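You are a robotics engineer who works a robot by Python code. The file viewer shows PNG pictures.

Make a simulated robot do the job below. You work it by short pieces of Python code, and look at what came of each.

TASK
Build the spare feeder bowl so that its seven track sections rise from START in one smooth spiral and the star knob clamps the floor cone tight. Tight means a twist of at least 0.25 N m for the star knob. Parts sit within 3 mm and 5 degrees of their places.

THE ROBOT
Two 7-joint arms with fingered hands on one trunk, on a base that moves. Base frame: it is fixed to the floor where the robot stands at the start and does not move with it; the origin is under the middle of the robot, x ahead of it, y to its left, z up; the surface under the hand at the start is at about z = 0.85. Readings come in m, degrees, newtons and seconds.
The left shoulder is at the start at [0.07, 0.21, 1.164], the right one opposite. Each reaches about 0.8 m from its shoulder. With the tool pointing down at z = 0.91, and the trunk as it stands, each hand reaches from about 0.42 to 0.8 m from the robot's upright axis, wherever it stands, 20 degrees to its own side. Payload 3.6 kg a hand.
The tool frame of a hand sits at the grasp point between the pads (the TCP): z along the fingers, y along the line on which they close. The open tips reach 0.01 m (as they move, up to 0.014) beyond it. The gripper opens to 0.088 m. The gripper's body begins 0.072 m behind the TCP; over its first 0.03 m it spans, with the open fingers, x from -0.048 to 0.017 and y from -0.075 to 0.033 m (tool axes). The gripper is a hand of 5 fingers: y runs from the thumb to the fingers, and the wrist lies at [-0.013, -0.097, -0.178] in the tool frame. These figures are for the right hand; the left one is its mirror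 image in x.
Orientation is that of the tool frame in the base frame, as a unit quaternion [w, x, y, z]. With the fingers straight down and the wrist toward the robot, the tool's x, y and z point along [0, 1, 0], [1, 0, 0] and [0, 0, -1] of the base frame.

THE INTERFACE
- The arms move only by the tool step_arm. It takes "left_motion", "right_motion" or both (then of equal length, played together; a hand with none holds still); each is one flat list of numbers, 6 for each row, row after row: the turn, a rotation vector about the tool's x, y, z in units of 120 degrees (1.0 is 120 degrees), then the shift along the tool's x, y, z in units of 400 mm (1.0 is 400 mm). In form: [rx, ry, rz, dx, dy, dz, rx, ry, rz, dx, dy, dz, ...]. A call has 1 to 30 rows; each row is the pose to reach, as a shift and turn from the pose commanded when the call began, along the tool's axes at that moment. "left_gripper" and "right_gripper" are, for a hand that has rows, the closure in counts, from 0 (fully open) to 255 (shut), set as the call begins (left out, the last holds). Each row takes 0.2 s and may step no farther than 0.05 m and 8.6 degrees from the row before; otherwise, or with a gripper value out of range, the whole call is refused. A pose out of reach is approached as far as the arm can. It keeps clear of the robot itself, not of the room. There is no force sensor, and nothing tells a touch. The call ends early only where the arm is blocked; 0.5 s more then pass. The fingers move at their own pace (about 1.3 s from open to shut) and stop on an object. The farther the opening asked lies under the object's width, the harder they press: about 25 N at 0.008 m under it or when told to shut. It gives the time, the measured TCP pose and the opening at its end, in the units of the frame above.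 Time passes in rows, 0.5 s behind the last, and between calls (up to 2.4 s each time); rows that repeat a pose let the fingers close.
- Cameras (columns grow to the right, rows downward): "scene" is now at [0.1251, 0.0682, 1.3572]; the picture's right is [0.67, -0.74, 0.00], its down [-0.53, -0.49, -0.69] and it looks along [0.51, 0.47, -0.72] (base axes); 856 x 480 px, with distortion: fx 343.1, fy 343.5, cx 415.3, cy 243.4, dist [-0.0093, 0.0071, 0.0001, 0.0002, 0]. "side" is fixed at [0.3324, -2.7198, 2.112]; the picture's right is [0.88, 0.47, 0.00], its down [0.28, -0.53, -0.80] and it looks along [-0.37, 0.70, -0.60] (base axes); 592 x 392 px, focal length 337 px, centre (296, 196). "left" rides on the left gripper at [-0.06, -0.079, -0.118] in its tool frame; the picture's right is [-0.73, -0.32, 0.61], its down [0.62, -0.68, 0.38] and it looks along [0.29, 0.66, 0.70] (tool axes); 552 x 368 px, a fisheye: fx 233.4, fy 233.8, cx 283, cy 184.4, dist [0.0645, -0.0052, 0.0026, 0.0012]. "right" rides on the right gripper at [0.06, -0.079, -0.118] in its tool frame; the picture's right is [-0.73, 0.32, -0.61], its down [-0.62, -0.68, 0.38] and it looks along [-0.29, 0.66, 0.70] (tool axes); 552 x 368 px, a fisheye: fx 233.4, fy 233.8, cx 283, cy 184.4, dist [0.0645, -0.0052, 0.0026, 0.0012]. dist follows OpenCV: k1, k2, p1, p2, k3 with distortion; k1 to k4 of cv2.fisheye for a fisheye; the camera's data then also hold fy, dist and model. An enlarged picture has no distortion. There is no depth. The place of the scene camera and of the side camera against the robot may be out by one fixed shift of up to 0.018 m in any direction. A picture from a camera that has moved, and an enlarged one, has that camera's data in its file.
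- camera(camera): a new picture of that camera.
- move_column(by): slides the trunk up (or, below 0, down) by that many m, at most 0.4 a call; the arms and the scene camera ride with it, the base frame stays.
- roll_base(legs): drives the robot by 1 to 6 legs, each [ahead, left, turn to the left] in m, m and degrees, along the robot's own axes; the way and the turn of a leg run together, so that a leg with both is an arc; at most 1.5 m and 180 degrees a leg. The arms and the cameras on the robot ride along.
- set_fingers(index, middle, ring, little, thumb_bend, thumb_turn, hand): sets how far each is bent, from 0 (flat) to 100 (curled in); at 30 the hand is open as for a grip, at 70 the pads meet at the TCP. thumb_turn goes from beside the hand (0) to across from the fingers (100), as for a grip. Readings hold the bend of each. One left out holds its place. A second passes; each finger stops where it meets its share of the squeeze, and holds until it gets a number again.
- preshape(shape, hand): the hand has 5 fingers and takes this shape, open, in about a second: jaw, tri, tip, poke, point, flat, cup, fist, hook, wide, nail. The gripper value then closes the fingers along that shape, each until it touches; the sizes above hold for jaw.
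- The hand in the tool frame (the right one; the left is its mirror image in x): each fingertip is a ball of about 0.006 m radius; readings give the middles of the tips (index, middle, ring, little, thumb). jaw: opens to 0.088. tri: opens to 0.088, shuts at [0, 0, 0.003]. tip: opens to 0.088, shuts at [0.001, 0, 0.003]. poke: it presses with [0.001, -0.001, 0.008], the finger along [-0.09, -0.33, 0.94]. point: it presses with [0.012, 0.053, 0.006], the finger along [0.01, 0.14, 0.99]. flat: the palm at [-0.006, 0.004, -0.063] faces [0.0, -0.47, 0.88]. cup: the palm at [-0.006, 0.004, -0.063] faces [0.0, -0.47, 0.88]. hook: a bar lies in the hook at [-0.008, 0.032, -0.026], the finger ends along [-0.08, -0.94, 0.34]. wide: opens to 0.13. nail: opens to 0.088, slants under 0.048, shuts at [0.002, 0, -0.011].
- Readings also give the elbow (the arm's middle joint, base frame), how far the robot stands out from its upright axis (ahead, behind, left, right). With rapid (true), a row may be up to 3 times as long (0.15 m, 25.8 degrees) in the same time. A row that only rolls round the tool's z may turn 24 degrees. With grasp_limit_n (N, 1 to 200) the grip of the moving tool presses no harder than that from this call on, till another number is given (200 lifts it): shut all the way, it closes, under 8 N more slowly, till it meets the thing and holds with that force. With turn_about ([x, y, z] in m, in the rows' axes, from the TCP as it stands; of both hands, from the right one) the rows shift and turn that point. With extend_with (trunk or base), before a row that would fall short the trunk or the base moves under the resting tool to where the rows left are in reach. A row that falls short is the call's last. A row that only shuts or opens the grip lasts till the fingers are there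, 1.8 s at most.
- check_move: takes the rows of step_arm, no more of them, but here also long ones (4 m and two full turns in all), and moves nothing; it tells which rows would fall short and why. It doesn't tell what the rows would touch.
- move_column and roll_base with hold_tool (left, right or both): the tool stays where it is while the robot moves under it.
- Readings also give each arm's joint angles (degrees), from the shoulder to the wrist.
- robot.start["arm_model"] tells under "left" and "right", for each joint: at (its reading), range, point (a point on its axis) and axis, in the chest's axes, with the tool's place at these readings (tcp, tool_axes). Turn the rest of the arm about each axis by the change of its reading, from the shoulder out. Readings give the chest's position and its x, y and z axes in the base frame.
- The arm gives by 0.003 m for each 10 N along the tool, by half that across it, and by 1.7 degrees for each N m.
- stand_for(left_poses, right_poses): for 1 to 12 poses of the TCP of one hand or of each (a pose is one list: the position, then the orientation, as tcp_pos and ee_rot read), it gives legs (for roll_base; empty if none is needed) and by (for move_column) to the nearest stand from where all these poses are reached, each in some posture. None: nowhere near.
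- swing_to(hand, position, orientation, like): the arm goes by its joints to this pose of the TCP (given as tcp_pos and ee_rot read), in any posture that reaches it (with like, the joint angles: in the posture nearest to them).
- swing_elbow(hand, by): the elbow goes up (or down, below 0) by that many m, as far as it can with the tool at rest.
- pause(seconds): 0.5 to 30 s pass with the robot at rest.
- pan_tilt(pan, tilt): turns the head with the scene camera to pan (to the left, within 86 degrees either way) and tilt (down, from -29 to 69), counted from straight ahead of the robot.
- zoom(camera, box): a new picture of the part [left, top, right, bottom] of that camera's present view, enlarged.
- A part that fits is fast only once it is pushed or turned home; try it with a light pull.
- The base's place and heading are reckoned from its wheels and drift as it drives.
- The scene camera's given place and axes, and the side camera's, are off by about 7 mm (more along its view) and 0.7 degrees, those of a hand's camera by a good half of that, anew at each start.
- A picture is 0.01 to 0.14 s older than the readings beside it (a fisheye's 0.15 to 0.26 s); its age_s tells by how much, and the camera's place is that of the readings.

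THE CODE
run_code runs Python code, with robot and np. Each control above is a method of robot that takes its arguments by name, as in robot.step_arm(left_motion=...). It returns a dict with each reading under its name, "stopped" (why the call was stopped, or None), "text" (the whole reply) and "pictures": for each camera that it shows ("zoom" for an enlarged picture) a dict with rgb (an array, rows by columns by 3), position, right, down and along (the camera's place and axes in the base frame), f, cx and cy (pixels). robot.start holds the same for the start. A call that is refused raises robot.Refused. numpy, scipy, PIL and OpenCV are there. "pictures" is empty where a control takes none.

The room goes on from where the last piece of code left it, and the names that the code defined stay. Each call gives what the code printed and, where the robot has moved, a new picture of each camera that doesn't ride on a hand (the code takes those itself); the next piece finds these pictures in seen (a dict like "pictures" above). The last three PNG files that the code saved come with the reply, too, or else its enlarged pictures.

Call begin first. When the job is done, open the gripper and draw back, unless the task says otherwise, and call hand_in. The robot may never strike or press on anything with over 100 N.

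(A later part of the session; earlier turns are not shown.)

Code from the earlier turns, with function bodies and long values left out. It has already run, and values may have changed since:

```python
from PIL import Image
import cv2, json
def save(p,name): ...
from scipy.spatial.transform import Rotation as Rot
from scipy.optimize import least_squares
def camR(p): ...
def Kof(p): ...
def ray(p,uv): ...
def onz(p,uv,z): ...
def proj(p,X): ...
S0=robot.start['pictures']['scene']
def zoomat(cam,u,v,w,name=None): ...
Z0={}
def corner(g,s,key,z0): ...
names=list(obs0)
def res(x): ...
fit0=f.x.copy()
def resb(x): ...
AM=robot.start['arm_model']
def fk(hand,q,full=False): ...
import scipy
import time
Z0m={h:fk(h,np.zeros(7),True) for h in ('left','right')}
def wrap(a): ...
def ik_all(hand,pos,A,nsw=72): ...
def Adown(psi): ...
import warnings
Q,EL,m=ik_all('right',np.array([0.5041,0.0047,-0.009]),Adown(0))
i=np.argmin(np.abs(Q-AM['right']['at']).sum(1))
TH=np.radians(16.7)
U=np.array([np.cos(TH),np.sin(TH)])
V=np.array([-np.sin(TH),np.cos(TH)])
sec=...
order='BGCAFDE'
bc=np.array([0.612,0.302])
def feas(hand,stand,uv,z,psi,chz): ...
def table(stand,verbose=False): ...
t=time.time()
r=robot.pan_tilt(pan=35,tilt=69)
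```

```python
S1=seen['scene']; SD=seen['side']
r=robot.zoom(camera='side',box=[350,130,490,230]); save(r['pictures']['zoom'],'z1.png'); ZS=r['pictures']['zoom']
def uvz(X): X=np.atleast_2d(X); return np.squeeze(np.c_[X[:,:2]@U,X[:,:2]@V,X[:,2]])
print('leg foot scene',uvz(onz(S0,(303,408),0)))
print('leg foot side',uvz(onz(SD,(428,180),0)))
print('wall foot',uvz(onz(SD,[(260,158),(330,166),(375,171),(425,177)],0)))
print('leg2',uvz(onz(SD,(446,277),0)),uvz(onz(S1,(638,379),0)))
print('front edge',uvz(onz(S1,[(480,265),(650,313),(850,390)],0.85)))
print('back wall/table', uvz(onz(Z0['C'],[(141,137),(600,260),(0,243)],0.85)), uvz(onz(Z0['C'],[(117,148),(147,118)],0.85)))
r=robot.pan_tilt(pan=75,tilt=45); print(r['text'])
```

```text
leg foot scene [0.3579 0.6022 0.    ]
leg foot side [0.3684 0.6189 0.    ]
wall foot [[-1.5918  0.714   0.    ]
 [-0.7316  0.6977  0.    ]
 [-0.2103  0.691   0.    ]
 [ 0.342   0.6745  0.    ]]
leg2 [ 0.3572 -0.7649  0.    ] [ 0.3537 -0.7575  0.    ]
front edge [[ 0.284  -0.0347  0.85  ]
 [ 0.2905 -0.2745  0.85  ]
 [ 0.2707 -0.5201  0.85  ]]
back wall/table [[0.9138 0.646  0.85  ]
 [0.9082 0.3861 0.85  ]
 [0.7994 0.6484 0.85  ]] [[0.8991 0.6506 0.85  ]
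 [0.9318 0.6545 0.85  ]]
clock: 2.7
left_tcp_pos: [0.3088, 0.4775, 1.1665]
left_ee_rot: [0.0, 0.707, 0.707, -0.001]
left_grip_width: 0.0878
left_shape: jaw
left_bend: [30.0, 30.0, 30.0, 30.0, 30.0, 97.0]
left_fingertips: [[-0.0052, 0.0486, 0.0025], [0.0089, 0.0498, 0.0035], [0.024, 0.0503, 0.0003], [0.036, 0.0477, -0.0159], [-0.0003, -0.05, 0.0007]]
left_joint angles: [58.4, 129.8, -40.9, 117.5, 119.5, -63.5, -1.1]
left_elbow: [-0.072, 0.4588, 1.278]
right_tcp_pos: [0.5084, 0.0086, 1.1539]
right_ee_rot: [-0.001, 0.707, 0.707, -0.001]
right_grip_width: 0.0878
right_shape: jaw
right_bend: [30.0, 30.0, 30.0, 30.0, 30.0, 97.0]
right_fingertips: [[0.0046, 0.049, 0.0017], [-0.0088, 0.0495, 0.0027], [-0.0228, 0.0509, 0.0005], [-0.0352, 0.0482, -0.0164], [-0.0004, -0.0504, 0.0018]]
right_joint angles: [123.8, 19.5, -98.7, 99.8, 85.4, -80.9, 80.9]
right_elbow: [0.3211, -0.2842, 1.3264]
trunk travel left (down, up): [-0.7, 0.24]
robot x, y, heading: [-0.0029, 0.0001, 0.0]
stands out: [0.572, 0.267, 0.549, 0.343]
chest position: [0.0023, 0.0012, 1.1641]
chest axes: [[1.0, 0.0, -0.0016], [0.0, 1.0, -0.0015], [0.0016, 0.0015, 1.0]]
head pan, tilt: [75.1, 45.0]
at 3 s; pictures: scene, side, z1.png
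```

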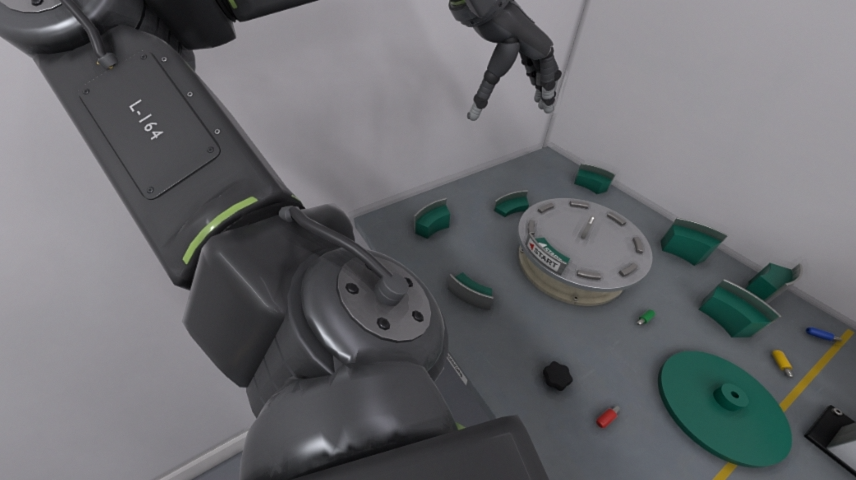

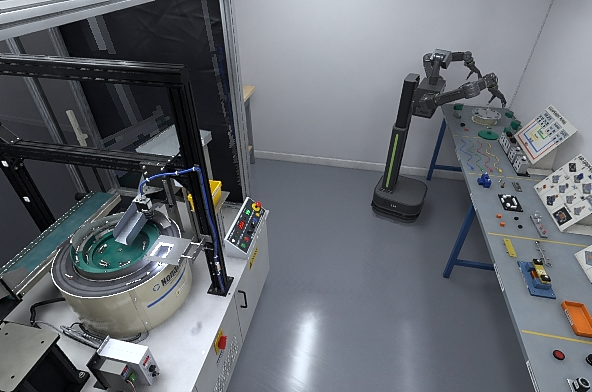

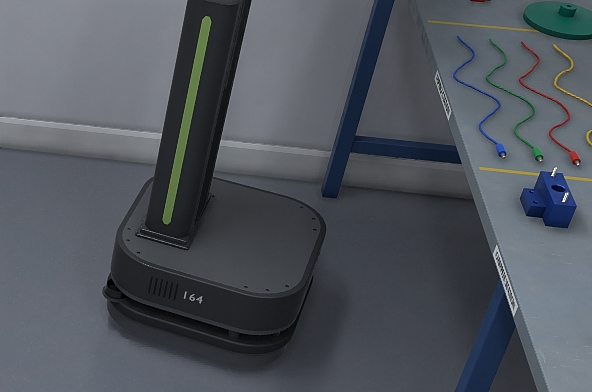

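```python
import itertools
stands=[(u,v,h) for u in np.arange(0,0.301,0.05) for v in np.arange(-0.2,0.301,0.05) for h in (-30,-15,0,15,30)]
czs=(1.13,1.2,1.27,1.34,1.40)
def okstand(s):
    u,v,h=s; c,sn=np.cos(np.radians(h)),np.sin(np.radians(h))
    cs=np.array([[0.24,0.24],[-0.24,0.24]])@np.array([[c,sn],[-sn,c]])+[u,v]
    return cs[:,1].max()<0.55
stands=[s for s in stands if okstand(s)]
t=time.time(); RES={}
for k,n in enumerate(order):
    u,v,ph=sec[n]; pd=135-45*k; d=bc+0.095*np.array([np.cos(np.radians(pd)),np.sin(np.radians(pd))])
    for hand in ('left','right'):
        for fl in (0,180):
            a=np.array([[feas(hand,s,(u,v),0.88,ph+fl,cz) for cz in czs] for s in stands])
            b=np.array([[feas(hand,s,d,0.94,pd+fl,cz) for cz in czs] for s in stands])
            RES[n,hand,fl]=(a,b)
            j=np.minimum(a.max(1),b.max(1)); i=j.argmax()
            print(n,hand,fl,'pick',round(a.max()),'place',round(b.max()),'joint',round(j[i]),np.round(stands[i],2),czs[a[i].argmax()],czs[b[i].argmax()])
print(time.time()-t)
```

```text
B left 0 pick 53 place 42 joint 42 [  0.2  -0.2 -30. ] 1.13 1.34
B left 180 pick 46 place 59 joint 29 [  0.1   0.2 -30. ] 1.34 1.4
B right 0 pick 45 place 43 joint 42 [ 0.2  0.2 30. ] 1.34 1.4
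B right 180 pick -1 place 9 joint -1 [  0.   -0.2 -30. ] 1.13 1.13
G left 0 pick 52 place 50 joint 38 [  0.3  -0.2 -30. ] 1.27 1.27
G left 180 pick 64 place 48 joint 29 [ 0.2  0.2 30. ] 1.4 1.4
G right 0 pick 26 place 50 joint 26 [ 0.2  0.2 30. ] 1.13 1.4
G right 180 pick 31 place 4 joint 4 [ 0.3  0.2 30. ] 1.4 1.27
C left 0 pick 63 place 61 joint 40 [  0.25  -0.15 -15.  ] 1.2 1.34
C left 180 pick -1 place 36 joint -1 [  0.   -0.2 -30. ] 1.13 1.13
C right 0 pick 31 place 50 joint 31 [ 0.2  0.2 30. ] 1.27 1.4
C right 180 pick -1 place 6 joint -1 [  0.   -0.2 -30. ] 1.13 1.13
A left 0 pick 54 place 68 joint 51 [  0.1   -0.15 -30.  ] 1.13 1.4
A left 180 pick -1 place 24 joint -1 [  0.   -0.2 -30. ] 1.13 1.13
A right 0 pick 40 place 37 joint 37 [ 0.   0.2 30. ] 1.13 1.4
A right 180 pick -1 place 19 joint -1 [  0.   -0.2 -30. ] 1.13 1.13
F left 0 pick 67 place 64 joint 56 [  0.1  -0.1 -30. ] 1.4 1.4
F left 180 pick 20 place 35 joint 20 [  0.3  -0.1 -30. ] 1.4 1.34
F right 0 pick 46 place 18 joint 18 [ 0.    0.15 30.  ] 1.4 1.4
F right 180 pick 25 place 43 joint 25 [ 0.3   0.15 30.  ] 1.4 1.4
D left 0 pick 62 place 53 joint 47 [  0.3   -0.15 -15.  ] 1.4 1.4
D left 180 pick -1 place 36 joint -1 [  0.   -0.2 -30. ] 1.13 1.4
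D right 0 pick 50 place 14 joint 14 [0.3 0.3 0. ] 1.4 1.13
D right 180 pick -1 place 55 joint -1 [  0.   -0.2 -30. ] 1.13 1.13
E left 0 pick 56 place 44 joint 44 [  0.25  -0.1  -30.  ] 1.34 1.4
E left 180 pick 28 place 43 joint 25 [  0.15  -0.2  -30.  ] 1.27 1.4
E right 0 pick 20 place 18 joint 14 [ 0.2  0.2 30. ] 1.4 1.4
E right 180 pick 54 place 49 joint 26 [ 0.15 -0.05 30.  ] 1.2 1.13
43.90294337272644
at 3 s; pictures: none, as the robot has not moved
```

```python
tot=[]
for i,s in enumerate(stands):
    m=[min(RES[n,'left',0][0][i].max(),RES[n,'left',0][1][i].max()) for n in order]
    tot.append((min(m),np.round(s,2),np.round(m)))
tot.sort(key=lambda x:-x[0])
for t_ in tot[:12]: print(t_)
s=tot[0][1]; i=[tuple(np.round(x,2)) for x in stands].index(tuple(s))
for n in order: print(n,np.round(RES[n,'left',0][0][i]),np.round(RES[n,'left',0][1][i]))
print(uvz([[0.5406,0.1599,0.85],[0.3404,0.2601,0.85]]))
```

```text
(np.float64(33.130523150253396), array([  0.25,  -0.15, -30.  ]), array([41., 33., 35., 44., 41., 40., 38.]))
(np.float64(32.671587779273096), array([  0.3,  -0.2, -15. ]), array([36., 33., 38., 44., 41., 39., 33.]))
(np.float64(31.869256486021953), array([  0.3,  -0.2, -30. ]), array([41., 38., 34., 39., 32., 33., 36.]))
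(np.float64(31.83292381201744), array([  0.2,  -0.1, -30. ]), array([35., 32., 34., 38., 42., 43., 35.]))
(np.float64(30.579227882037173), array([  0.2 ,  -0.05, -30.  ]), array([31., 31., 34., 33., 37., 46., 38.]))
(np.float64(30.16639200847561), array([  0.15,  -0.05, -30.  ]), array([32., 34., 40., 30., 43., 46., 31.]))
(np.float64(29.7076772312258), array([  0.3 ,  -0.15, -30.  ]), array([37., 30., 30., 39., 35., 39., 37.]))
(np.float64(28.779244121992235), array([  0.3 ,  -0.15, -15.  ]), array([31., 29., 36., 38., 38., 47., 36.]))
(np.float64(28.406413636298794), array([  0.25,  -0.15, -15.  ]), array([31., 32., 40., 39., 45., 41., 28.]))
(np.float64(25.907558746885), array([  0.25,  -0.1 , -30.  ]), array([35., 28., 26., 37., 39., 46., 44.]))
(np.float64(25.562230025579566), array([  0.3,  -0.1, -30. ]), array([34., 26., 26., 37., 33., 40., 38.]))
(np.float64(25.45104535053696), array([  0.15,  -0.  , -30.  ]), array([25., 27., 31., 28., 39., 46., 34.]))
B [46. 41. 32. 29. 37.] [25. 27. 32. 39. 41.]
G [32. 37. 42.  2. 35.] [26. 28. 33. 26. 28.]
C [41. 40. 15. -1. -1.] [28. 30. 35. 23. 28.]
A [38. 42. 44. 32. 42.] [19. 22. 28. 40. 50.]
F [ 2.  8. 18. 29. 41.] [12. 18. 28. 40. 45.]
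D [29. 34. 41. 35. 55.] [ 7. 16. 28. 40. 40.]
E [33. 38. 35. 39. 36.] [15. 22. 29. 37. 38.]
[[ 0.5637 -0.0022  0.85  ]
 [ 0.4008  0.1513  0.85  ]]
at 3 s; pictures: none, as the robot has not moved
```

```python
ST={}
def upd(r):
    ST.update({k:v for k,v in r.items() if k not in('pictures','text')})
    if r.get('stopped'): print('STOPPED:',r['stopped'])
    return r
def pose(hand):
    q=np.array(ST[hand+'_ee_rot'],float)
    return np.array(ST[hand+'_tcp_pos'],float),Rot.from_quat([q[1],q[2],q[3],q[0]]).as_matrix()
def quat(A):
    q=Rot.from_matrix(A).as_quat(); return [float(q[3]),float(q[0]),float(q[1]),float(q[2])]
def rows_to(p0,A0,way,step=0.025,dang=6.0,hold=0):
    """way: list of (pos,A); returns rows relative to (p0,A0)"""
    rows=[]; pp,Ap=p0,A0
    for p1,A1 in way:
        rv=Rot.from_matrix(Ap.T@A1).as_rotvec(); n=int(max(1,np.ceil(np.linalg.norm(p1-pp)/step),np.ceil(np.degrees(np.linalg.norm(rv))/dang)))
        for i in range(1,n+1):
            P=pp+(p1-pp)*i/n; A=Ap@Rot.from_rotvec(rv*i/n).as_matrix(); rows.append((P,A))
        pp,Ap=p1,A1
    return rows+[rows[-1]]*hold
def enc(p0,A0,rows):
    o=[]
    for P,A in rows: o+=list(np.degrees(Rot.from_matrix(A0.T@A).as_rotvec())/120)+list(A0.T@(P-p0)/0.4)
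    return [float(x) for x in o]
CMD={}
def sync(hand): CMD[hand]=pose(hand)
def go(hand,pos=None,A=None,step=0.025,dang=6.0,hold=1,grip=None,way=None,**kw):
    p0,A0=CMD[hand]
    if way is None: way=[(p0 if pos is None else np.array(pos,float),A0 if A is None else A)]
    rows=rows_to(p0,A0,way,step,dang,hold); r=None
    while rows:
        n=0
        while n<min(30,len(rows)) and np.degrees(np.linalg.norm(Rot.from_matrix(A0.T@rows[n][1]).as_rotvec()))<118 and np.abs(A0.T@(rows[n][0]-p0)).max()<0.395: n+=1
        ch,rows=rows[:n],rows[n:]
        a={hand+'_motion':enc(p0,A0,ch)}
        if grip is not None: a[hand+'_gripper']=int(grip)
        r=upd(robot.step_arm(**a,**kw)); p0,A0=ch[-1]; CMD[hand]=(p0,A0)
        if r.get('stopped'): print(r['text'][:300]); sync(hand); break
    return r
def yaw(A): return np.degrees(np.arctan2(A[1,1],A[0,1]))
def show(hand='left'):
    p,A=pose(hand); pc,Ac=CMD[hand]
    print(hand,'pos',p,'yaw %.2f'%yaw(A),'err mm',np.round((p-pc)*1000,1),'rot err',np.round(np.degrees(Rot.from_matrix(A@Ac.T).as_rotvec()),2),'w',ST[hand+'_grip_width'],'q',ST[hand+'_joint angles'],'elb uvz',uvz(ST[hand+'_elbow']),'chest z',ST['chest position'][2])
r=upd(robot.move_column(by=0.14)); sync('left');sync('right'); show('left');show('right')
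p,A=CMD['right']
r=go('right',p+[-0.06,-0.10,0.0]); show('right')
```

```text
left pos [0.3093 0.4776 1.3062] yaw -0.00 err mm [0. 0. 0.] rot err [0. 0. 0.] w 0.0878 q [58.4, 129.8, -41.1, 117.5, 119.4, -63.3, -1.1] elb uvz [0.0621 0.4576 1.4187] chest z 1.3045
right pos [0.5065 0.0071 1.292 ] yaw 0.00 err mm [0. 0. 0.] rot err [0. 0. 0.] w 0.0878 q [123.8, 19.5, -99.0, 100.0, 85.2, -80.7, 81.2] elb uvz [ 0.2238 -0.3642  1.4675] chest z 1.3045
right pos [ 0.4482 -0.0939  1.2944] yaw 0.00 err mm [ 1.7 -1.   2.4] rot err [-0.08  0.08  0.  ] w 0.0878 q [144.7, 36.8, -116.6, 121.8, 94.2, -69.4, 80.8] elb uvz [ 0.1137 -0.4251  1.5112] chest z 1.3045
at 7 s; pictures: scene, side
```

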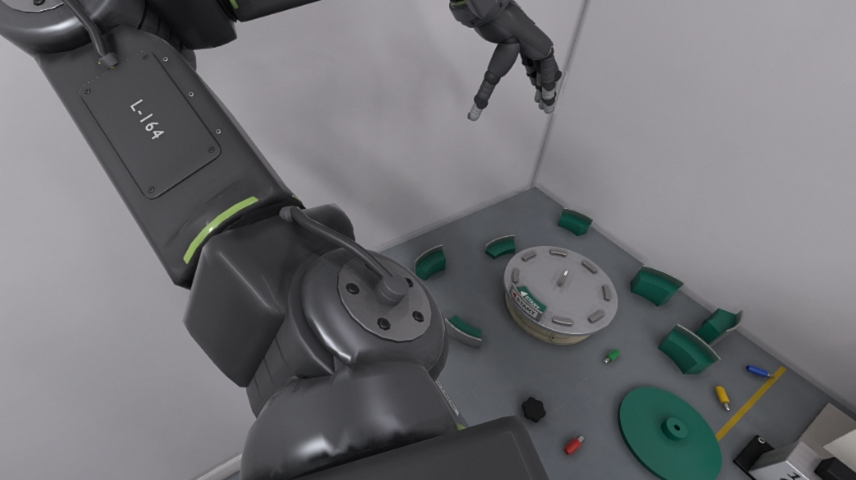

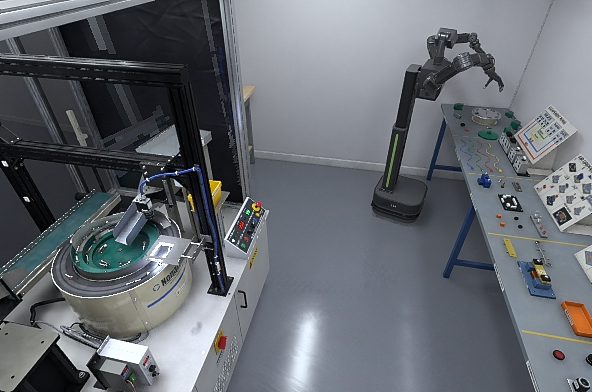

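```python
S2=seen['scene']
r=upd(robot.roll_base(legs=[[0,0,-13.3],[0.225,0,0]])); print(r['text']); sync('left');sync('right')
r=upd(robot.pan_tilt(pan=55,tilt=50))
r=robot.camera(camera='left'); save(r['pictures']['left'],'left.png')
```

```text
clock: 10.2
left_tcp_pos: [0.6235, 0.3446, 1.3073]
left_ee_rot: [0.001, 0.784, 0.621, 0.0]
left_grip_width: 0.0878
left_shape: jaw
left_bend: [30.0, 30.0, 30.0, 30.0, 30.0, 97.0]
left_fingertips: [[-0.0052, 0.0486, 0.0025], [0.0089, 0.0498, 0.0035], [0.024, 0.0503, 0.0003], [0.036, 0.0477, -0.0159], [-0.0003, -0.05, 0.0007]]
left_joint angles: [58.5, 129.9, -41.1, 117.4, 119.6, -63.5, -1.3]
left_elbow: [0.2497, 0.4088, 1.4201]
right_tcp_pos: [0.6285, -0.2436, 1.2981]
right_ee_rot: [0.002, 0.782, 0.623, 0.0]
right_grip_width: 0.0878
right_shape: jaw
right_bend: [30.0, 30.0, 30.0, 30.0, 30.0, 97.0]
right_fingertips: [[0.0046, 0.049, 0.0017], [-0.0088, 0.0495, 0.0027], [-0.0228, 0.0509, 0.0005], [-0.0352, 0.0482, -0.0164], [-0.0004, -0.0504, 0.0018]]
right_joint angles: [144.9, 36.8, -116.5, 121.9, 94.4, -69.5, 80.9]
right_elbow: [0.3563, -0.4681, 1.5112]
trunk travel left (down, up): [-0.84, 0.1]
robot x, y, heading: [0.2203, -0.0515, -13.1]
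stands out: [0.507, 0.267, 0.549, 0.443]
chest position: [0.2174, -0.0487, 1.3039]
chest axes: [[0.9741, -0.2261, 0.0015], [0.2261, 0.9741, -0.001], [-0.0013, 0.0013, 1.0]]
head pan, tilt: [75.1, 45.0]
at 11 s; pictures: scene, side, left.png
```

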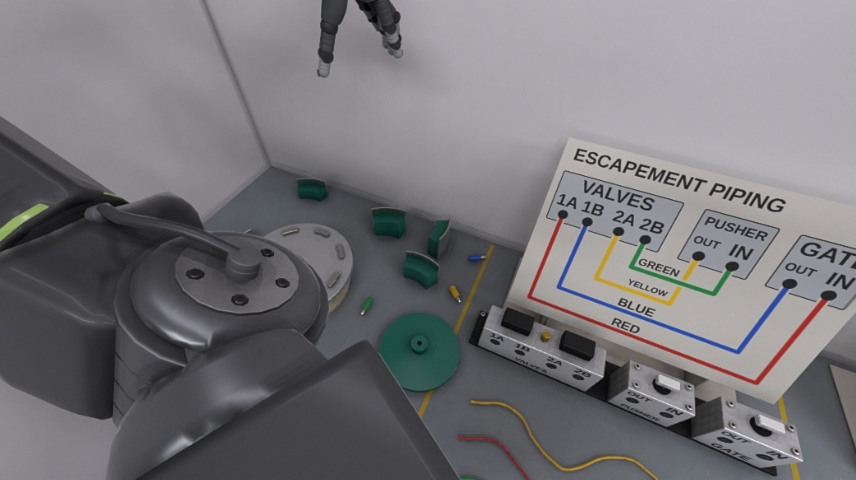

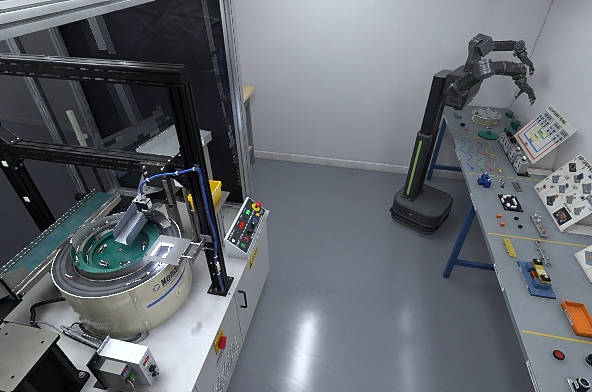

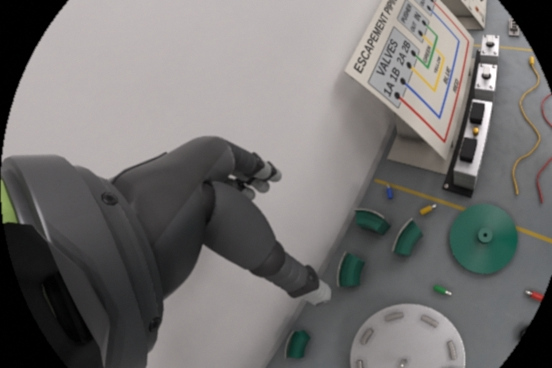

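```python
def chest(dz=0):
    return np.array(ST['chest position'])+[0,0,dz],np.array(ST['chest axes']).T
def ikw(hand,pos,A,dz=0,nsw=72):
    o,C=chest(dz); Q,EL,m=ik_all(hand,C.T@(np.array(pos)-o),C.T@A,nsw); EL=EL@C.T+o
    return Q,EL,m
def fams(hand,pos,A,dz=0):
    Q,EL,m=ikw(hand,pos,A,dz); out=[]
    for s6 in (-1,1):
        for s2 in (0,1):
            k=(np.sign(Q[:,5])==s6)&((Q[:,1]>90)==s2)
            if k.any():
                i=np.where(k)[0][m[k].argmax()]; out.append((round(m[i]),np.round(Q[i]).astype(int).tolist(),np.round(uvz(EL[i]),2).tolist()))
    return out
BC=np.array([0.50,0.466])
for psi in range(-150,181,30):
    print(psi)
    for o in fams('left',[*BC,1.02],Adown(psi)): print('   ',o)
```

```text
-150
    (12, [114, 35, 121, 91, -152, -68, 133], [0.65, 0.1, 1.39])
    (3, [-63, 143, -58, 91, -157, -67, 136], [0.64, 0.11, 1.4])
    (18, [137, 47, 127, 91, -3, 63, -24], [0.6, 0.17, 1.43])
    (17, [-35, 129, -52, 91, -13, 64, -16], [0.58, 0.2, 1.44])
-120
    (6, [126, 48, 120, 86, -153, -75, 159], [0.62, 0.17, 1.4])
    (7, [6, 115, -69, 86, 155, -74, -162], [0.5, 0.29, 1.41])
    (11, [155, 58, 120, 86, -2, 70, 0], [0.56, 0.23, 1.43])
    (11, [-25, 122, -60, 86, -2, 70, 0], [0.56, 0.23, 1.43])
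-90
    (2, [159, 59, 110, 87, -162, -69, -170], [0.55, 0.25, 1.43])
    (10, [43, 116, -93, 87, 153, -71, -136], [0.44, 0.32, 1.38])
    (11, [153, 58, 111, 87, 22, 70, 7], [0.56, 0.24, 1.43])
    (14, [6, 117, -78, 87, -2, 67, 25], [0.5, 0.28, 1.42])
-60
    (9, [160, 57, 101, 93, -139, -64, -163], [0.54, 0.24, 1.44])
    (19, [72, 126, -107, 93, 143, -62, -106], [0.36, 0.34, 1.35])
    (14, [154, 56, 103, 93, 46, 67, 14], [0.56, 0.23, 1.43])
    (26, [13, 121, -89, 93, 15, 55, 35], [0.47, 0.29, 1.43])
-30
    (10, [154, 53, 98, 104, -111, -62, -162], [0.55, 0.23, 1.45])
    (21, [7, 126, -93, 104, -134, -44, -148], [0.48, 0.28, 1.46])
    (16, [154, 53, 98, 104, 69, 62, 18], [0.55, 0.23, 1.45])
    (22, [0, 125, -90, 104, 52, 47, 28], [0.49, 0.27, 1.46])
0
    (15, [139, 49, 102, 116, -80, -65, -157], [0.59, 0.19, 1.44])
    (17, [18, 130, -98, 116, -105, -26, -155], [0.44, 0.28, 1.47])
    (20, [146, 49, 100, 116, 98, 61, 22], [0.58, 0.2, 1.45])
    (18, [-2, 129, -91, 116, 86, 39, 21], [0.49, 0.25, 1.48])
30
    (17, [148, 46, 103, 127, -55, -51, -154], [0.57, 0.19, 1.47])
    (15, [26, 132, -98, 127, -30, -21, 154], [0.41, 0.29, 1.47])
    (17, [148, 46, 103, 127, 125, 51, 26], [0.57, 0.19, 1.47])
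    (16, [7, 131, -91, 127, 133, 30, -1], [0.46, 0.26, 1.48])
60
    (11, [148, 42, 111, 133, -21, -41, -155], [0.57, 0.17, 1.48])
    (11, [66, 135, -108, 133, 31, -51, 102], [0.32, 0.33, 1.38])
    (11, [132, 37, 115, 133, 151, 47, 44], [0.62, 0.12, 1.45])
    (11, [66, 135, -108, 133, -149, 51, -78], [0.32, 0.33, 1.38])
90
    (13, [142, 37, 122, 131, 18, -29, -155], [0.59, 0.13, 1.48])
    (13, [46, 124, -92, 131, 44, -66, 135], [0.4, 0.32, 1.41])
    (13, [157, 43, 119, 131, -148, 36, 2], [0.55, 0.19, 1.49])
    (13, [46, 124, -92, 131, -136, 66, -45], [0.4, 0.32, 1.41])
120
    (20, [121, 22, 125, 124, 30, -1, -124], [0.64, 0.03, 1.43])
    (14, [15, 121, -67, 124, 70, -67, 158], [0.48, 0.29, 1.44])
    (20, [125, 24, 126, 124, -103, 5, 6], [0.63, 0.05, 1.44])
    (20, [1, 125, -60, 124, -107, 58, -19], [0.5, 0.26, 1.46])
150
    (31, [97, 11, 114, 113, -123, -40, 63], [0.66, -0.04, 1.33])
    (11, [-27, 133, -48, 113, 114, -47, 161], [0.57, 0.19, 1.47])
    (31, [97, 11, 114, 113, 57, 40, -117], [0.66, -0.04, 1.33])
    (22, [-12, 125, -51, 113, -77, 59, -14], [0.53, 0.24, 1.46])
180
    (23, [100, 20, 115, 101, -138, -58, 99], [0.66, 0.01, 1.34])
    (13, [-36, 134, -49, 101, 149, -53, 155], [0.59, 0.17, 1.45])
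    (28, [107, 24, 119, 101, 31, 53, -74], [0.66, 0.03, 1.37])
    (20, [-22, 126, -49, 101, -47, 61, -14], [0.56, 0.22, 1.45])
at 11 s; pictures: none, as the robot has not moved
```

```python
r=upd(robot.preshape(shape='tri',hand='left')); print(ST['left_fingertips'],ST['left_bend'])
def chk(hand,way,step=0.05,dang=12):
    p0,A0=CMD[hand]; rows=rows_to(p0,A0,way,step,dang)
    if len(rows)>30: rows=rows_to(p0,A0,way,step*3,dang*2)
    r=robot.check_move(**{hand+'_motion':enc(p0,A0,rows)}); print(r['text']); return r
sync('left')
r=chk('left',[(np.array([0.53,0.50,1.06]),Adown(-30))])
print(r.keys())
```

```text
[[-0.0072, 0.0495, 0.0021], [0.0074, 0.0502, 0.0025], [0.0213, -0.0054, -0.0406], [0.0301, -0.0064, -0.0456], [-0.0003, -0.05, 0.0007]] [31.0, 30.0, 91.0, 91.0, 30.0, 97.0]
every row is in reach
left fingertips at the last pose, as now bent (base frame): [[0.567, 0.468, 1.06], [0.575, 0.48, 1.059], [0.534, 0.52, 1.104], [0.538, 0.529, 1.108], [0.485, 0.523, 1.061]]
dict_keys(['stopped', 'text', 'every row is in reach', 'left fingertips at the last pose, as now bent (base frame)', 'pictures'])
at 12 s; pictures: scene, side
```

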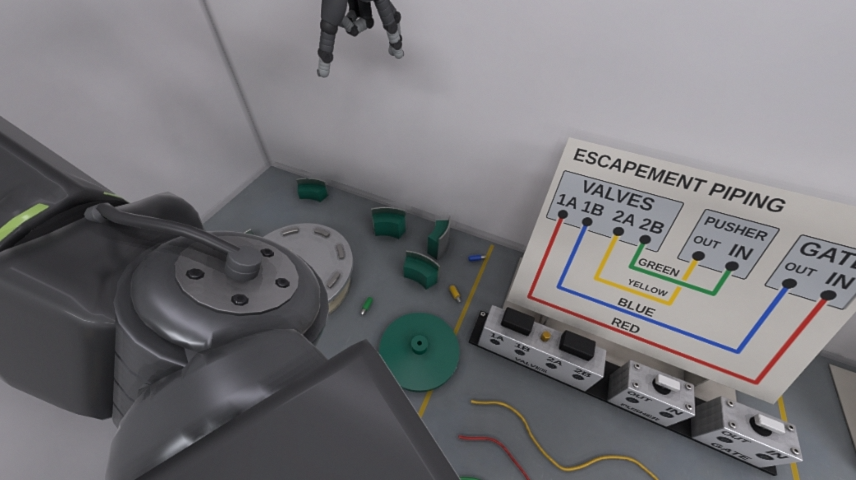

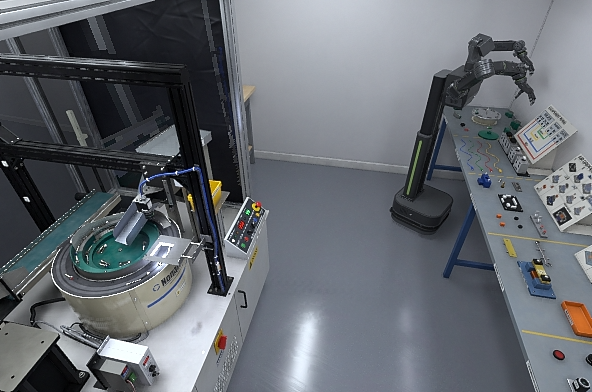

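```python
r=go('left',[0.53,0.50,1.06],Adown(-30),hold=2); show()
def shot(hand='left'):
    p=robot.camera(camera=hand)['pictures'][hand]; p['tool']=pose(hand); p['hand']=hand; return p
def zshot(X,w,hand='left',base=None):
    b=base or shot(hand); u,v=proj(cal(b),X)[0]; p=zoomat(hand,u,v,w); p['tool']=pose(hand); p['hand']=hand; return p
CAL={'left':np.zeros(6),'right':np.zeros(6)}
def cal(p,c=None):
    if 'hand' not in p: return p
    c=CAL[p['hand']] if c is None else c; A=p['tool'][1]; dR=A@Rot.from_rotvec(c[3:]).as_matrix()@A.T
    q=dict(p); q['position']=p['position']+A@c[:3]
    for k in('right','down','along'): q[k]=dR@p[k]
    return q
b=shot(); save(b,'left.png')
z=zshot([*BC,0.91],280,base=b); save(z,'z1.png'); print({k:v for k,v in z.items() if k!='rgb'},z['rgb'].shape); print({k:v for k,v in b.items() if k!='rgb'})
```

```text
left pos [0.529  0.4994 1.0631] yaw -29.74 err mm [-1.  -0.6  3.1] rot err [-0.11  0.2   0.26] w 0.0861 q [89.1, 133.9, -101.2, 96.9, 123.5, -59.3, -66.7] elb uvz [0.3146 0.3373 1.3024] chest z 1.3048
{'position': array([0.4315, 0.4864, 1.1815]), 'right': array([-0.6433, -0.4714, -0.6033]), 'down': array([-0.2836,  0.8786, -0.3841]), 'along': array([ 0.7112, -0.076 , -0.6989]), 'f': 233.7, 'cx': 50.6, 'cy': 50.6, 'age_s': 0.214, 'tool': (array([0.529 , 0.4994, 1.0631]), array([[ 0.4961,  0.8683, -0.0035],
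       [ 0.8683, -0.4961, -0.002 ],
       [-0.0035, -0.002 , -1.    ]])), 'hand': 'left'} (552, 552, 3)
{'position': array([0.4315, 0.4864, 1.1815]), 'right': array([-0.6433, -0.4714, -0.6033]), 'down': array([-0.2836,  0.8786, -0.3841]), 'along': array([ 0.7112, -0.076 , -0.6989]), 'f': 233.4, 'cx': 283.0, 'cy': 184.4, 'fy': 233.8, 'dist': array([ 0.0645, -0.0052,  0.0026,  0.0012]), 'model': 'fisheye', 'age_s': 0.214, 'tool': (array([0.529 , 0.4994, 1.0631]), array([[ 0.4961,  0.8683, -0.0035],
       [ 0.8683, -0.4961, -0.002 ],
       [-0.0035, -0.002 , -1.    ]])), 'hand': 'left'}
at 16 s; pictures: scene, side, left.png, z1.png
```

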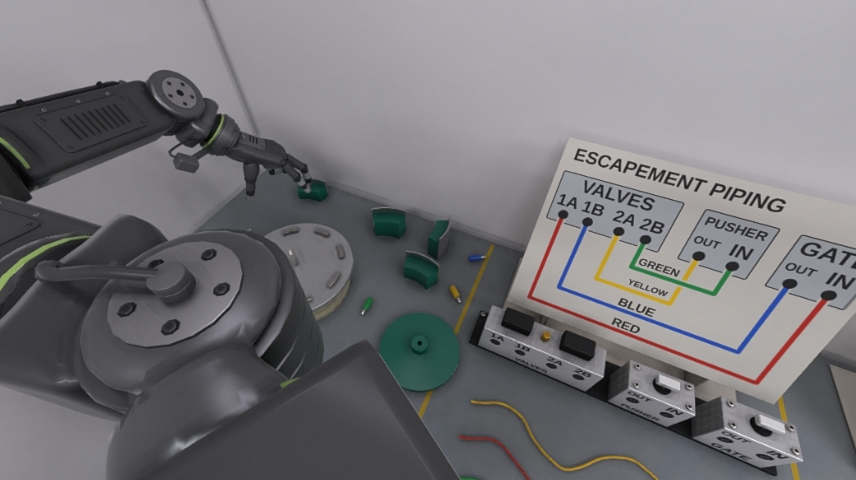

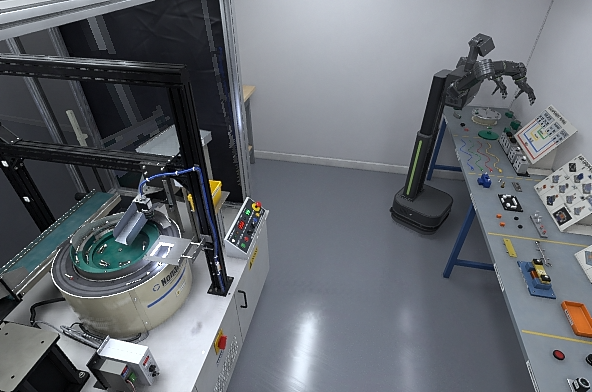

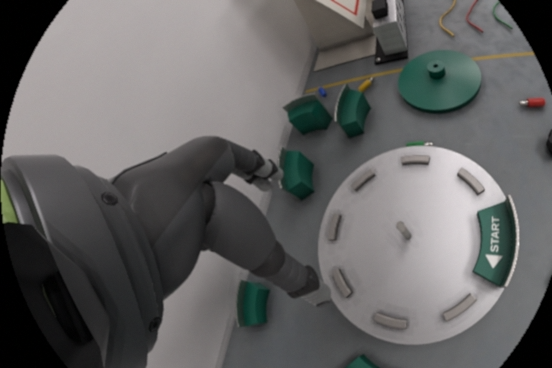

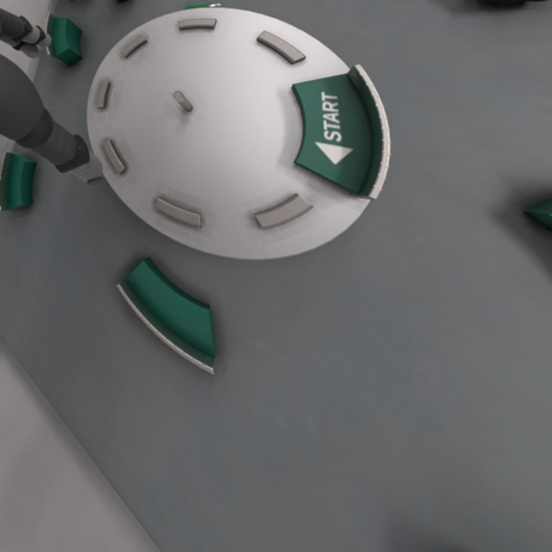

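```python
def und(b,uv): 
    return cv2.fisheye.undistortPoints(np.array(uv,float).reshape(-1,1,2),Kof(b),np.array(b['dist'],float)).reshape(-1,2)
def zpts(X,hand='left',base=None,pad=1.12,name=None):
    b=base or shot(hand); q=cal(b); c=(np.atleast_2d(X)-q['position'])@camR(q); n=c[:,:2]/np.maximum(c[:,2:],1e-3)
    n=np.clip(n,-2.1,2.1); mid=(n.min(0)+n.max(0))/2; s=max((n.max(0)-n.min(0)).max()*pad/2,0.12)
    tgt=np.r_[mid-s,mid+s]
    def bb(x):
        t=np.linspace(0,1,7); l,tp,rr,bt=x
        per=np.r_[np.c_[l+(rr-l)*t,np.full(7,tp)],np.c_[l+(rr-l)*t,np.full(7,bt)],np.c_[np.full(7,l),tp+(bt-tp)*t],np.c_[np.full(7,rr),tp+(bt-tp)*t]]
        m=und(b,per); return np.r_[m.min(0),m.max(0)]-tgt
    u,v=proj(b,b['position']+camR(b)@np.r_[mid,1])[0]; u=np.clip(u,12,540); v=np.clip(v,12,356)
    f=least_squares(bb,[u-10,v-10,u+10,v+10],bounds=([0,0,0,0],[552,368,552,368]))
    box=[int(round(x)) for x in f.x]
    if box[2]-box[0]<16: box[0]=max(0,box[2]-16); box[2]=box[0]+16
    if box[3]-box[1]<16: box[1]=max(0,box[3]-16); box[3]=box[1]+16
    p=robot.zoom(camera=hand,box=box)['pictures']['zoom']; p['tool']=b['tool']; p['hand']=hand
    if name: save(p,name)
    return p
def circ(c,r,z,n=24,a0=0,a1=2*np.pi):
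    a=np.linspace(a0,a1,n); return np.c_[c[0]+r*np.cos(a),c[1]+r*np.sin(a),np.full(n,z)]
z=zpts(circ(BC,0.12,0.91),base=b,name='z1.png'); print({k:z[k] for k in('f','cx','cy')})
a=np.radians(-164); z=zpts(circ(BC+0.09*np.array([np.cos(a),np.sin(a)]),0.05,0.92),base=b,name='z2.png'); print({k:z[k] for k in('f','cx','cy')})
a=np.radians(107); z=zpts(circ(BC+0.095*np.array([np.cos(a),np.sin(a)]),0.03,0.915),base=b,name='z3.png'); print({k:z[k] for k in('f','cx','cy')})
```

```text
{'f': 394.0, 'cx': -13.8, 'cy': 121.4}
{'f': 559.4, 'cx': -385.8, 'cy': 42.2}
{'f': 1394.3, 'cx': -416.3, 'cy': -755.6}
at 16 s; pictures: z1.png, z2.png, z3.png
```

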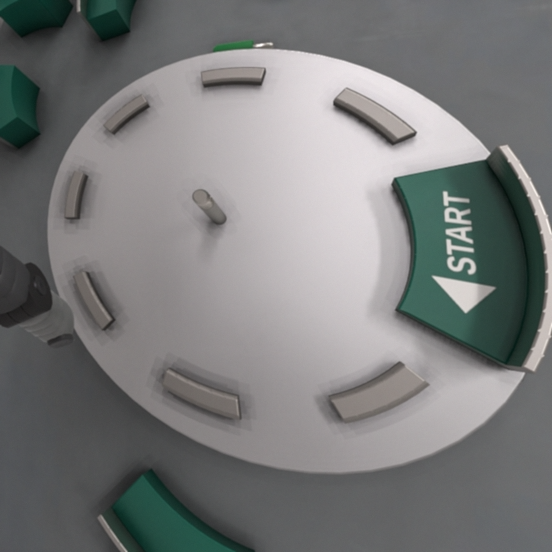

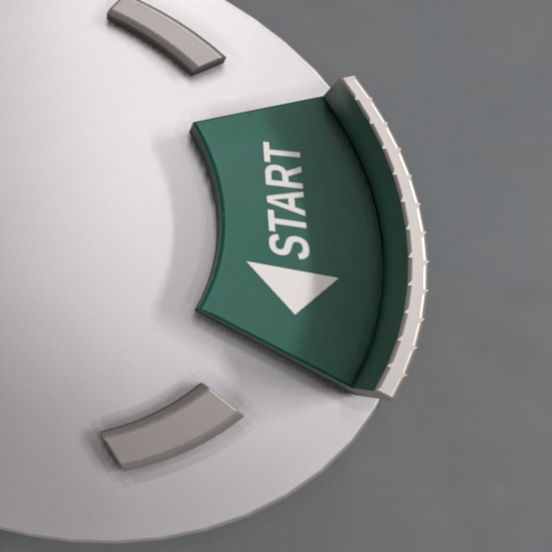

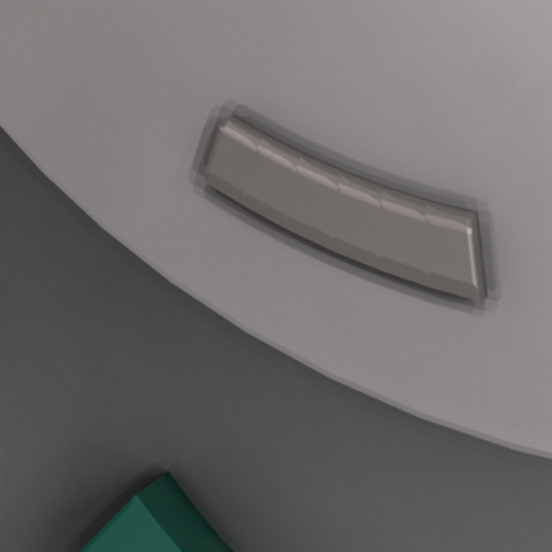

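```python
def d2(a): return np.array([np.cos(np.radians(a)),np.sin(np.radians(a))])
SEC={n:fit0[6+4*i:10+4*i].copy() for i,n in enumerate(names)}
G=fit0[:6].copy(); ZT=0.85
def secpts(s,z0,g=None):
    g=G if g is None else g
    return np.array([corner(g,s,e+k,z0) for e in 'LH' for k in('ib','it','wb','ww')])
def infov(b,X,mx=1.7):
    q=cal(b); c=(X-q['position'])@camR(q)
    if (c[:,2]<0.02).any(): return False
    uv=proj(q,X); n=c[:,:2]/c[:,2:]
    return (np.abs(n).max()<mx) and uv[:,0].min()>225 and uv[:,0].max()<545 and uv[:,1].min()>4 and uv[:,1].max()<364
VIEWS=[]
def collect():
    b=shot(); v={'full':b,'plate':zpts(circ(BC,0.125,0.915),base=b)}
    s0=np.array([*BC,np.radians(-164),0.005])
    if infov(b,secpts(s0,0.915),2.0): v['S']=zpts(secpts(s0,0.915),base=b,pad=1.5)
    for n in names:
        X=secpts(SEC[n],ZT)
        if infov(b,X): v[n]=zpts(X,base=b,pad=1.6)
    VIEWS.append(v); print(list(v)); return v
collect()
for psi,zz,off in [(-85,1.03,0.02),(10,1.02,0.03),(50,1.05,0.04),(90,1.02,0.03)]:
    A=Adown(psi); P=np.r_[BC,zz]+A@[0.03,off,0]
    r=go('left',P,A,hold=3); show()
    if r['stopped']: break
    collect()
def mosaic(ims,name,cols=3,size=368):
    ims=[cv2.resize(i,(int(i.shape[1]*size/i.shape[0]),size),interpolation=cv2.INTER_AREA) for i in ims]
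    w=max(i.shape[1] for i in ims); rows=(len(ims)+cols-1)//cols; M=np.zeros((rows*size,cols*w,3),np.uint8)
    for k,i in enumerate(ims): M[k//cols*size:(k//cols+1)*size,k%cols*w:k%cols*w+i.shape[1]]=i
    Image.fromarray(M).save(name)
mosaic([v['full']['rgb'] for v in VIEWS[1:]],'m1.png',2)
```

```text
['full', 'plate', 'S', 'C', 'D', 'E', 'F']
left pos [0.5303 0.4477 1.0313] yaw -85.07 err mm [-1.3 -1.   1.3] rot err [-0.23  0.1  -0.07] w 0.0861 q [73.4, 117.6, -100.8, 90.3, 135.6, -76.7, -114.7] elb uvz [0.4034 0.3401 1.334 ] chest z 1.3048
['full', 'plate', 'S', 'F']
left pos [0.5223 0.4984 1.0214] yaw 10.14 err mm [-2.  -2.4  1.4] rot err [ 0.01 -0.16  0.14] w 0.0861 q [52.4, 132.5, -105.0, 112.0, 143.2, -6.1, -45.8] elb uvz [0.3469 0.3231 1.4133] chest z 1.3052
['full', 'plate', 'D', 'E', 'F']
left pos [0.5001 0.5138 1.0528] yaw 50.01 err mm [-2.6 -2.1  2.8] rot err [0.04 0.11 0.01] w 0.0861 q [3.7, 136.4, -86.8, 123.9, 154.7, 23.0, 0.0] elb uvz [0.4643 0.2416 1.509 ] chest z 1.3055
['full', 'plate', 'B', 'C', 'D']
left pos [0.4685 0.4943 1.0225] yaw 90.00 err mm [-1.5 -1.7  2.5] rot err [-0.34 -0.   -0.  ] w 0.0861 q [-52.3, 146.2, -64.4, 130.2, 163.7, 31.4, 63.8] elb uvz [0.6265 0.1063 1.4414] chest z 1.3058
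['full', 'plate', 'B', 'C']
at 27 s; pictures: scene, side, m1.png
```

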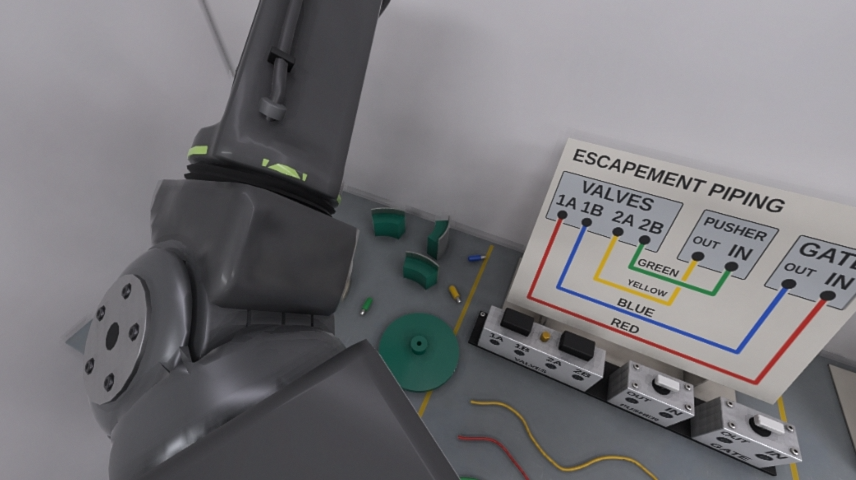

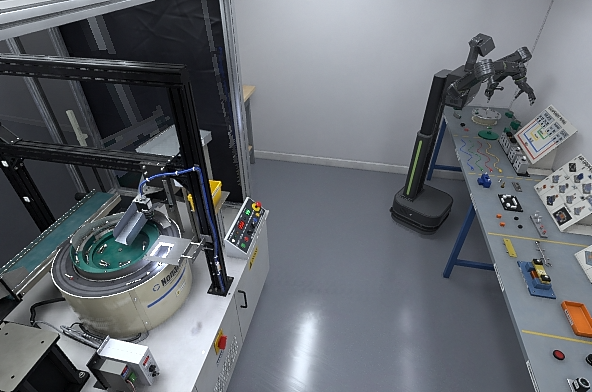

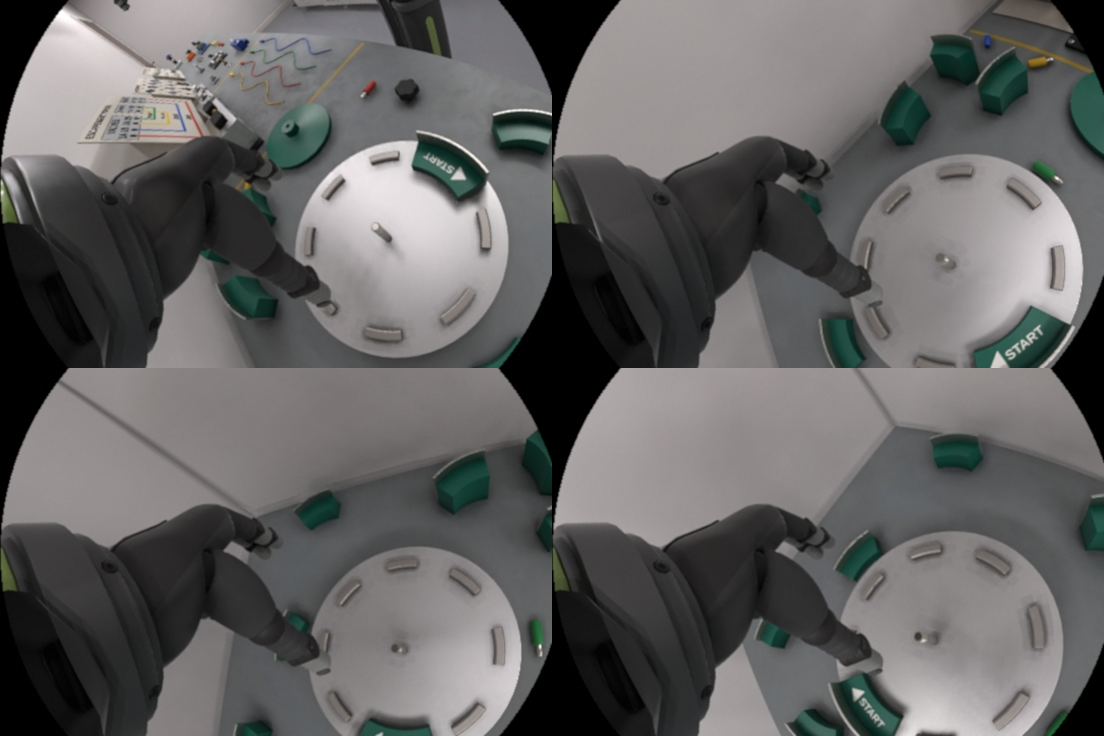

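```python
def best(hand,pos,A,like=None,dz=0,wm=1.0):
    Q,EL,m=ikw(hand,pos,A,dz,180)
    if not len(Q): return None
    like=np.array(ST[hand+'_joint angles'] if like is None else like)
    c=np.abs(Q-like).sum(1)*0.1-wm*np.minimum(m,25); i=c.argmin(); return Q[i],m[i],uvz(EL[i])
def simswing(hand,q1):
    o,C=chest(); q0=np.array(ST[hand+'_joint angles']); P=[];E=[]
    for t in np.linspace(0,1,21):
        T,A,pts,_=fk(hand,q0+(np.array(q1)-q0)*t,True); P.append(uvz(o+C@T)); E.append(uvz(o+C@pts[3]))
    P=np.array(P);E=np.array(E); print('tcp range',P.min(0),P.max(0),'elbow',E.min(0),E.max(0))
def swing(hand,pos,A,like):
    r=upd(robot.swing_to(hand=hand,position=[float(x) for x in pos],orientation=quat(A),like=[float(x) for x in like]))
    CMD[hand]=(np.array(pos,float),A); show(hand); return r
r=go('left',[0.50,0.50,1.12],Adown(85)); show()
A=Adown(135); P=np.r_[BC,1.12]+A@[0.03,0.03,0]
q=best('left',P,A,like=[1,125,-60,124,-107,58,-19]); print(q); simswing('left',q[0])
```

```text
left pos [0.4705 0.4956 1.0325] yaw 89.54 err mm [-29.5  -4.4 -87.5] rot err [-0.35 -0.1   4.54] w 0.0861 q [-48.8, 146.7, -66.1, 130.5, 163.8, 29.8, 61.1] elb uvz [0.6156 0.1087 1.4545] chest z 1.3056
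(array([ 22.6038, 139.1648, -66.8457, 128.6519, -89.651 ,  71.5337, -28.6219]), np.float64(7.8351989213332445), array([0.4075, 0.2616, 1.5084]))
tcp range [0.5072 0.119  1.0264] [0.6276 0.3389 1.1203] elbow [0.4064 0.1056 1.4565] [0.6186 0.2617 1.53  ]
at 28 s; pictures: scene, side
```

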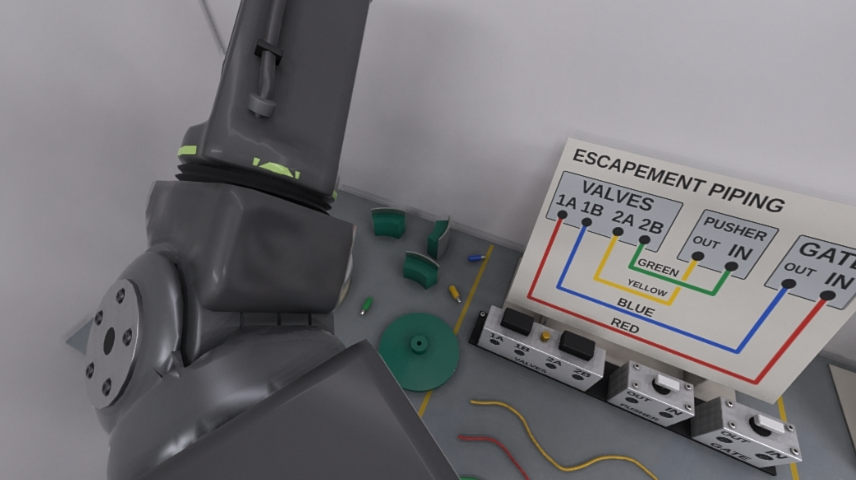

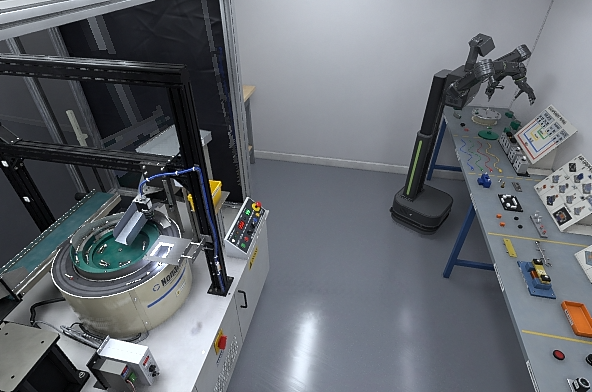

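```python
print(r['text'][:400]); print(r.keys())
r=upd(robot.move_column(by=0.08)); sync('left'); sync('right'); show()
A=Adown(135); P=np.r_[BC,1.12]+A@[0.03,0.05,0]
q=best('left',P,A,like=[1,125,-60,124,-107,58,-19]); print(q); simswing('left',q[0])
```

```text
clock: 27.8
left_tcp_pos: [0.4705, 0.4956, 1.0325]
left_ee_rot: [0.001, 0.004, 1.0, -0.003]
left_grip_width: 0.0861
left_shape: tri
left_bend: [31.0, 30.0, 95.0, 96.0, 30.0, 97.0]
left_fingertips: [[-0.0072, 0.0495, 0.0021], [0.0074, 0.0502, 0.0025], [0.021, -0.0056, -0.0464], [0.0309, -0.0068, -0.052], [-0.0003, -0.05, 0.0007]]
left_joint angles: [-48.8, 146.7, -66.1, 130.5, 163.8, 29.8, 61.1]
le
dict_keys(['stopped', 'text', 'clock', 'left_tcp_pos', 'left_ee_rot', 'left_grip_width', 'left_shape', 'left_bend', 'left_fingertips', 'left_joint angles', 'left_elbow', 'left hand out of reach, approached as far as the arm can', 'right_tcp_pos', 'right_ee_rot', 'right_grip_width', 'right_shape', 'right_bend', 'right_fingertips', 'right_joint angles', 'right_elbow', "left joints allow a turn about the tool's z of", 'trunk travel left (down, up)', 'robot x, y, heading', 'stands out', 'chest position', 'chest axes', 'head pan, tilt', 'pictures'])
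left pos [0.4714 0.4949 1.1115] yaw 89.54 err mm [0. 0. 0.] rot err [0. 0. 0.] w 0.0861 q [-47.6, 146.9, -66.6, 130.7, 164.2, 29.3, 60.1] elb uvz [0.6147 0.1052 1.5363] chest z 1.3821
(array([ 14.5209, 129.5647, -74.0423, 125.3762, -99.6366,  60.5309, -19.2051]), np.float64(17.43532973298511), array([0.4564, 0.272 , 1.5523]))
tcp range [0.4808 0.1583 1.0987] [0.6083 0.3379 1.1266] elbow [0.4554 0.1057 1.5373] [0.6167 0.2721 1.5816]
at 29 s; pictures: scene, side
```

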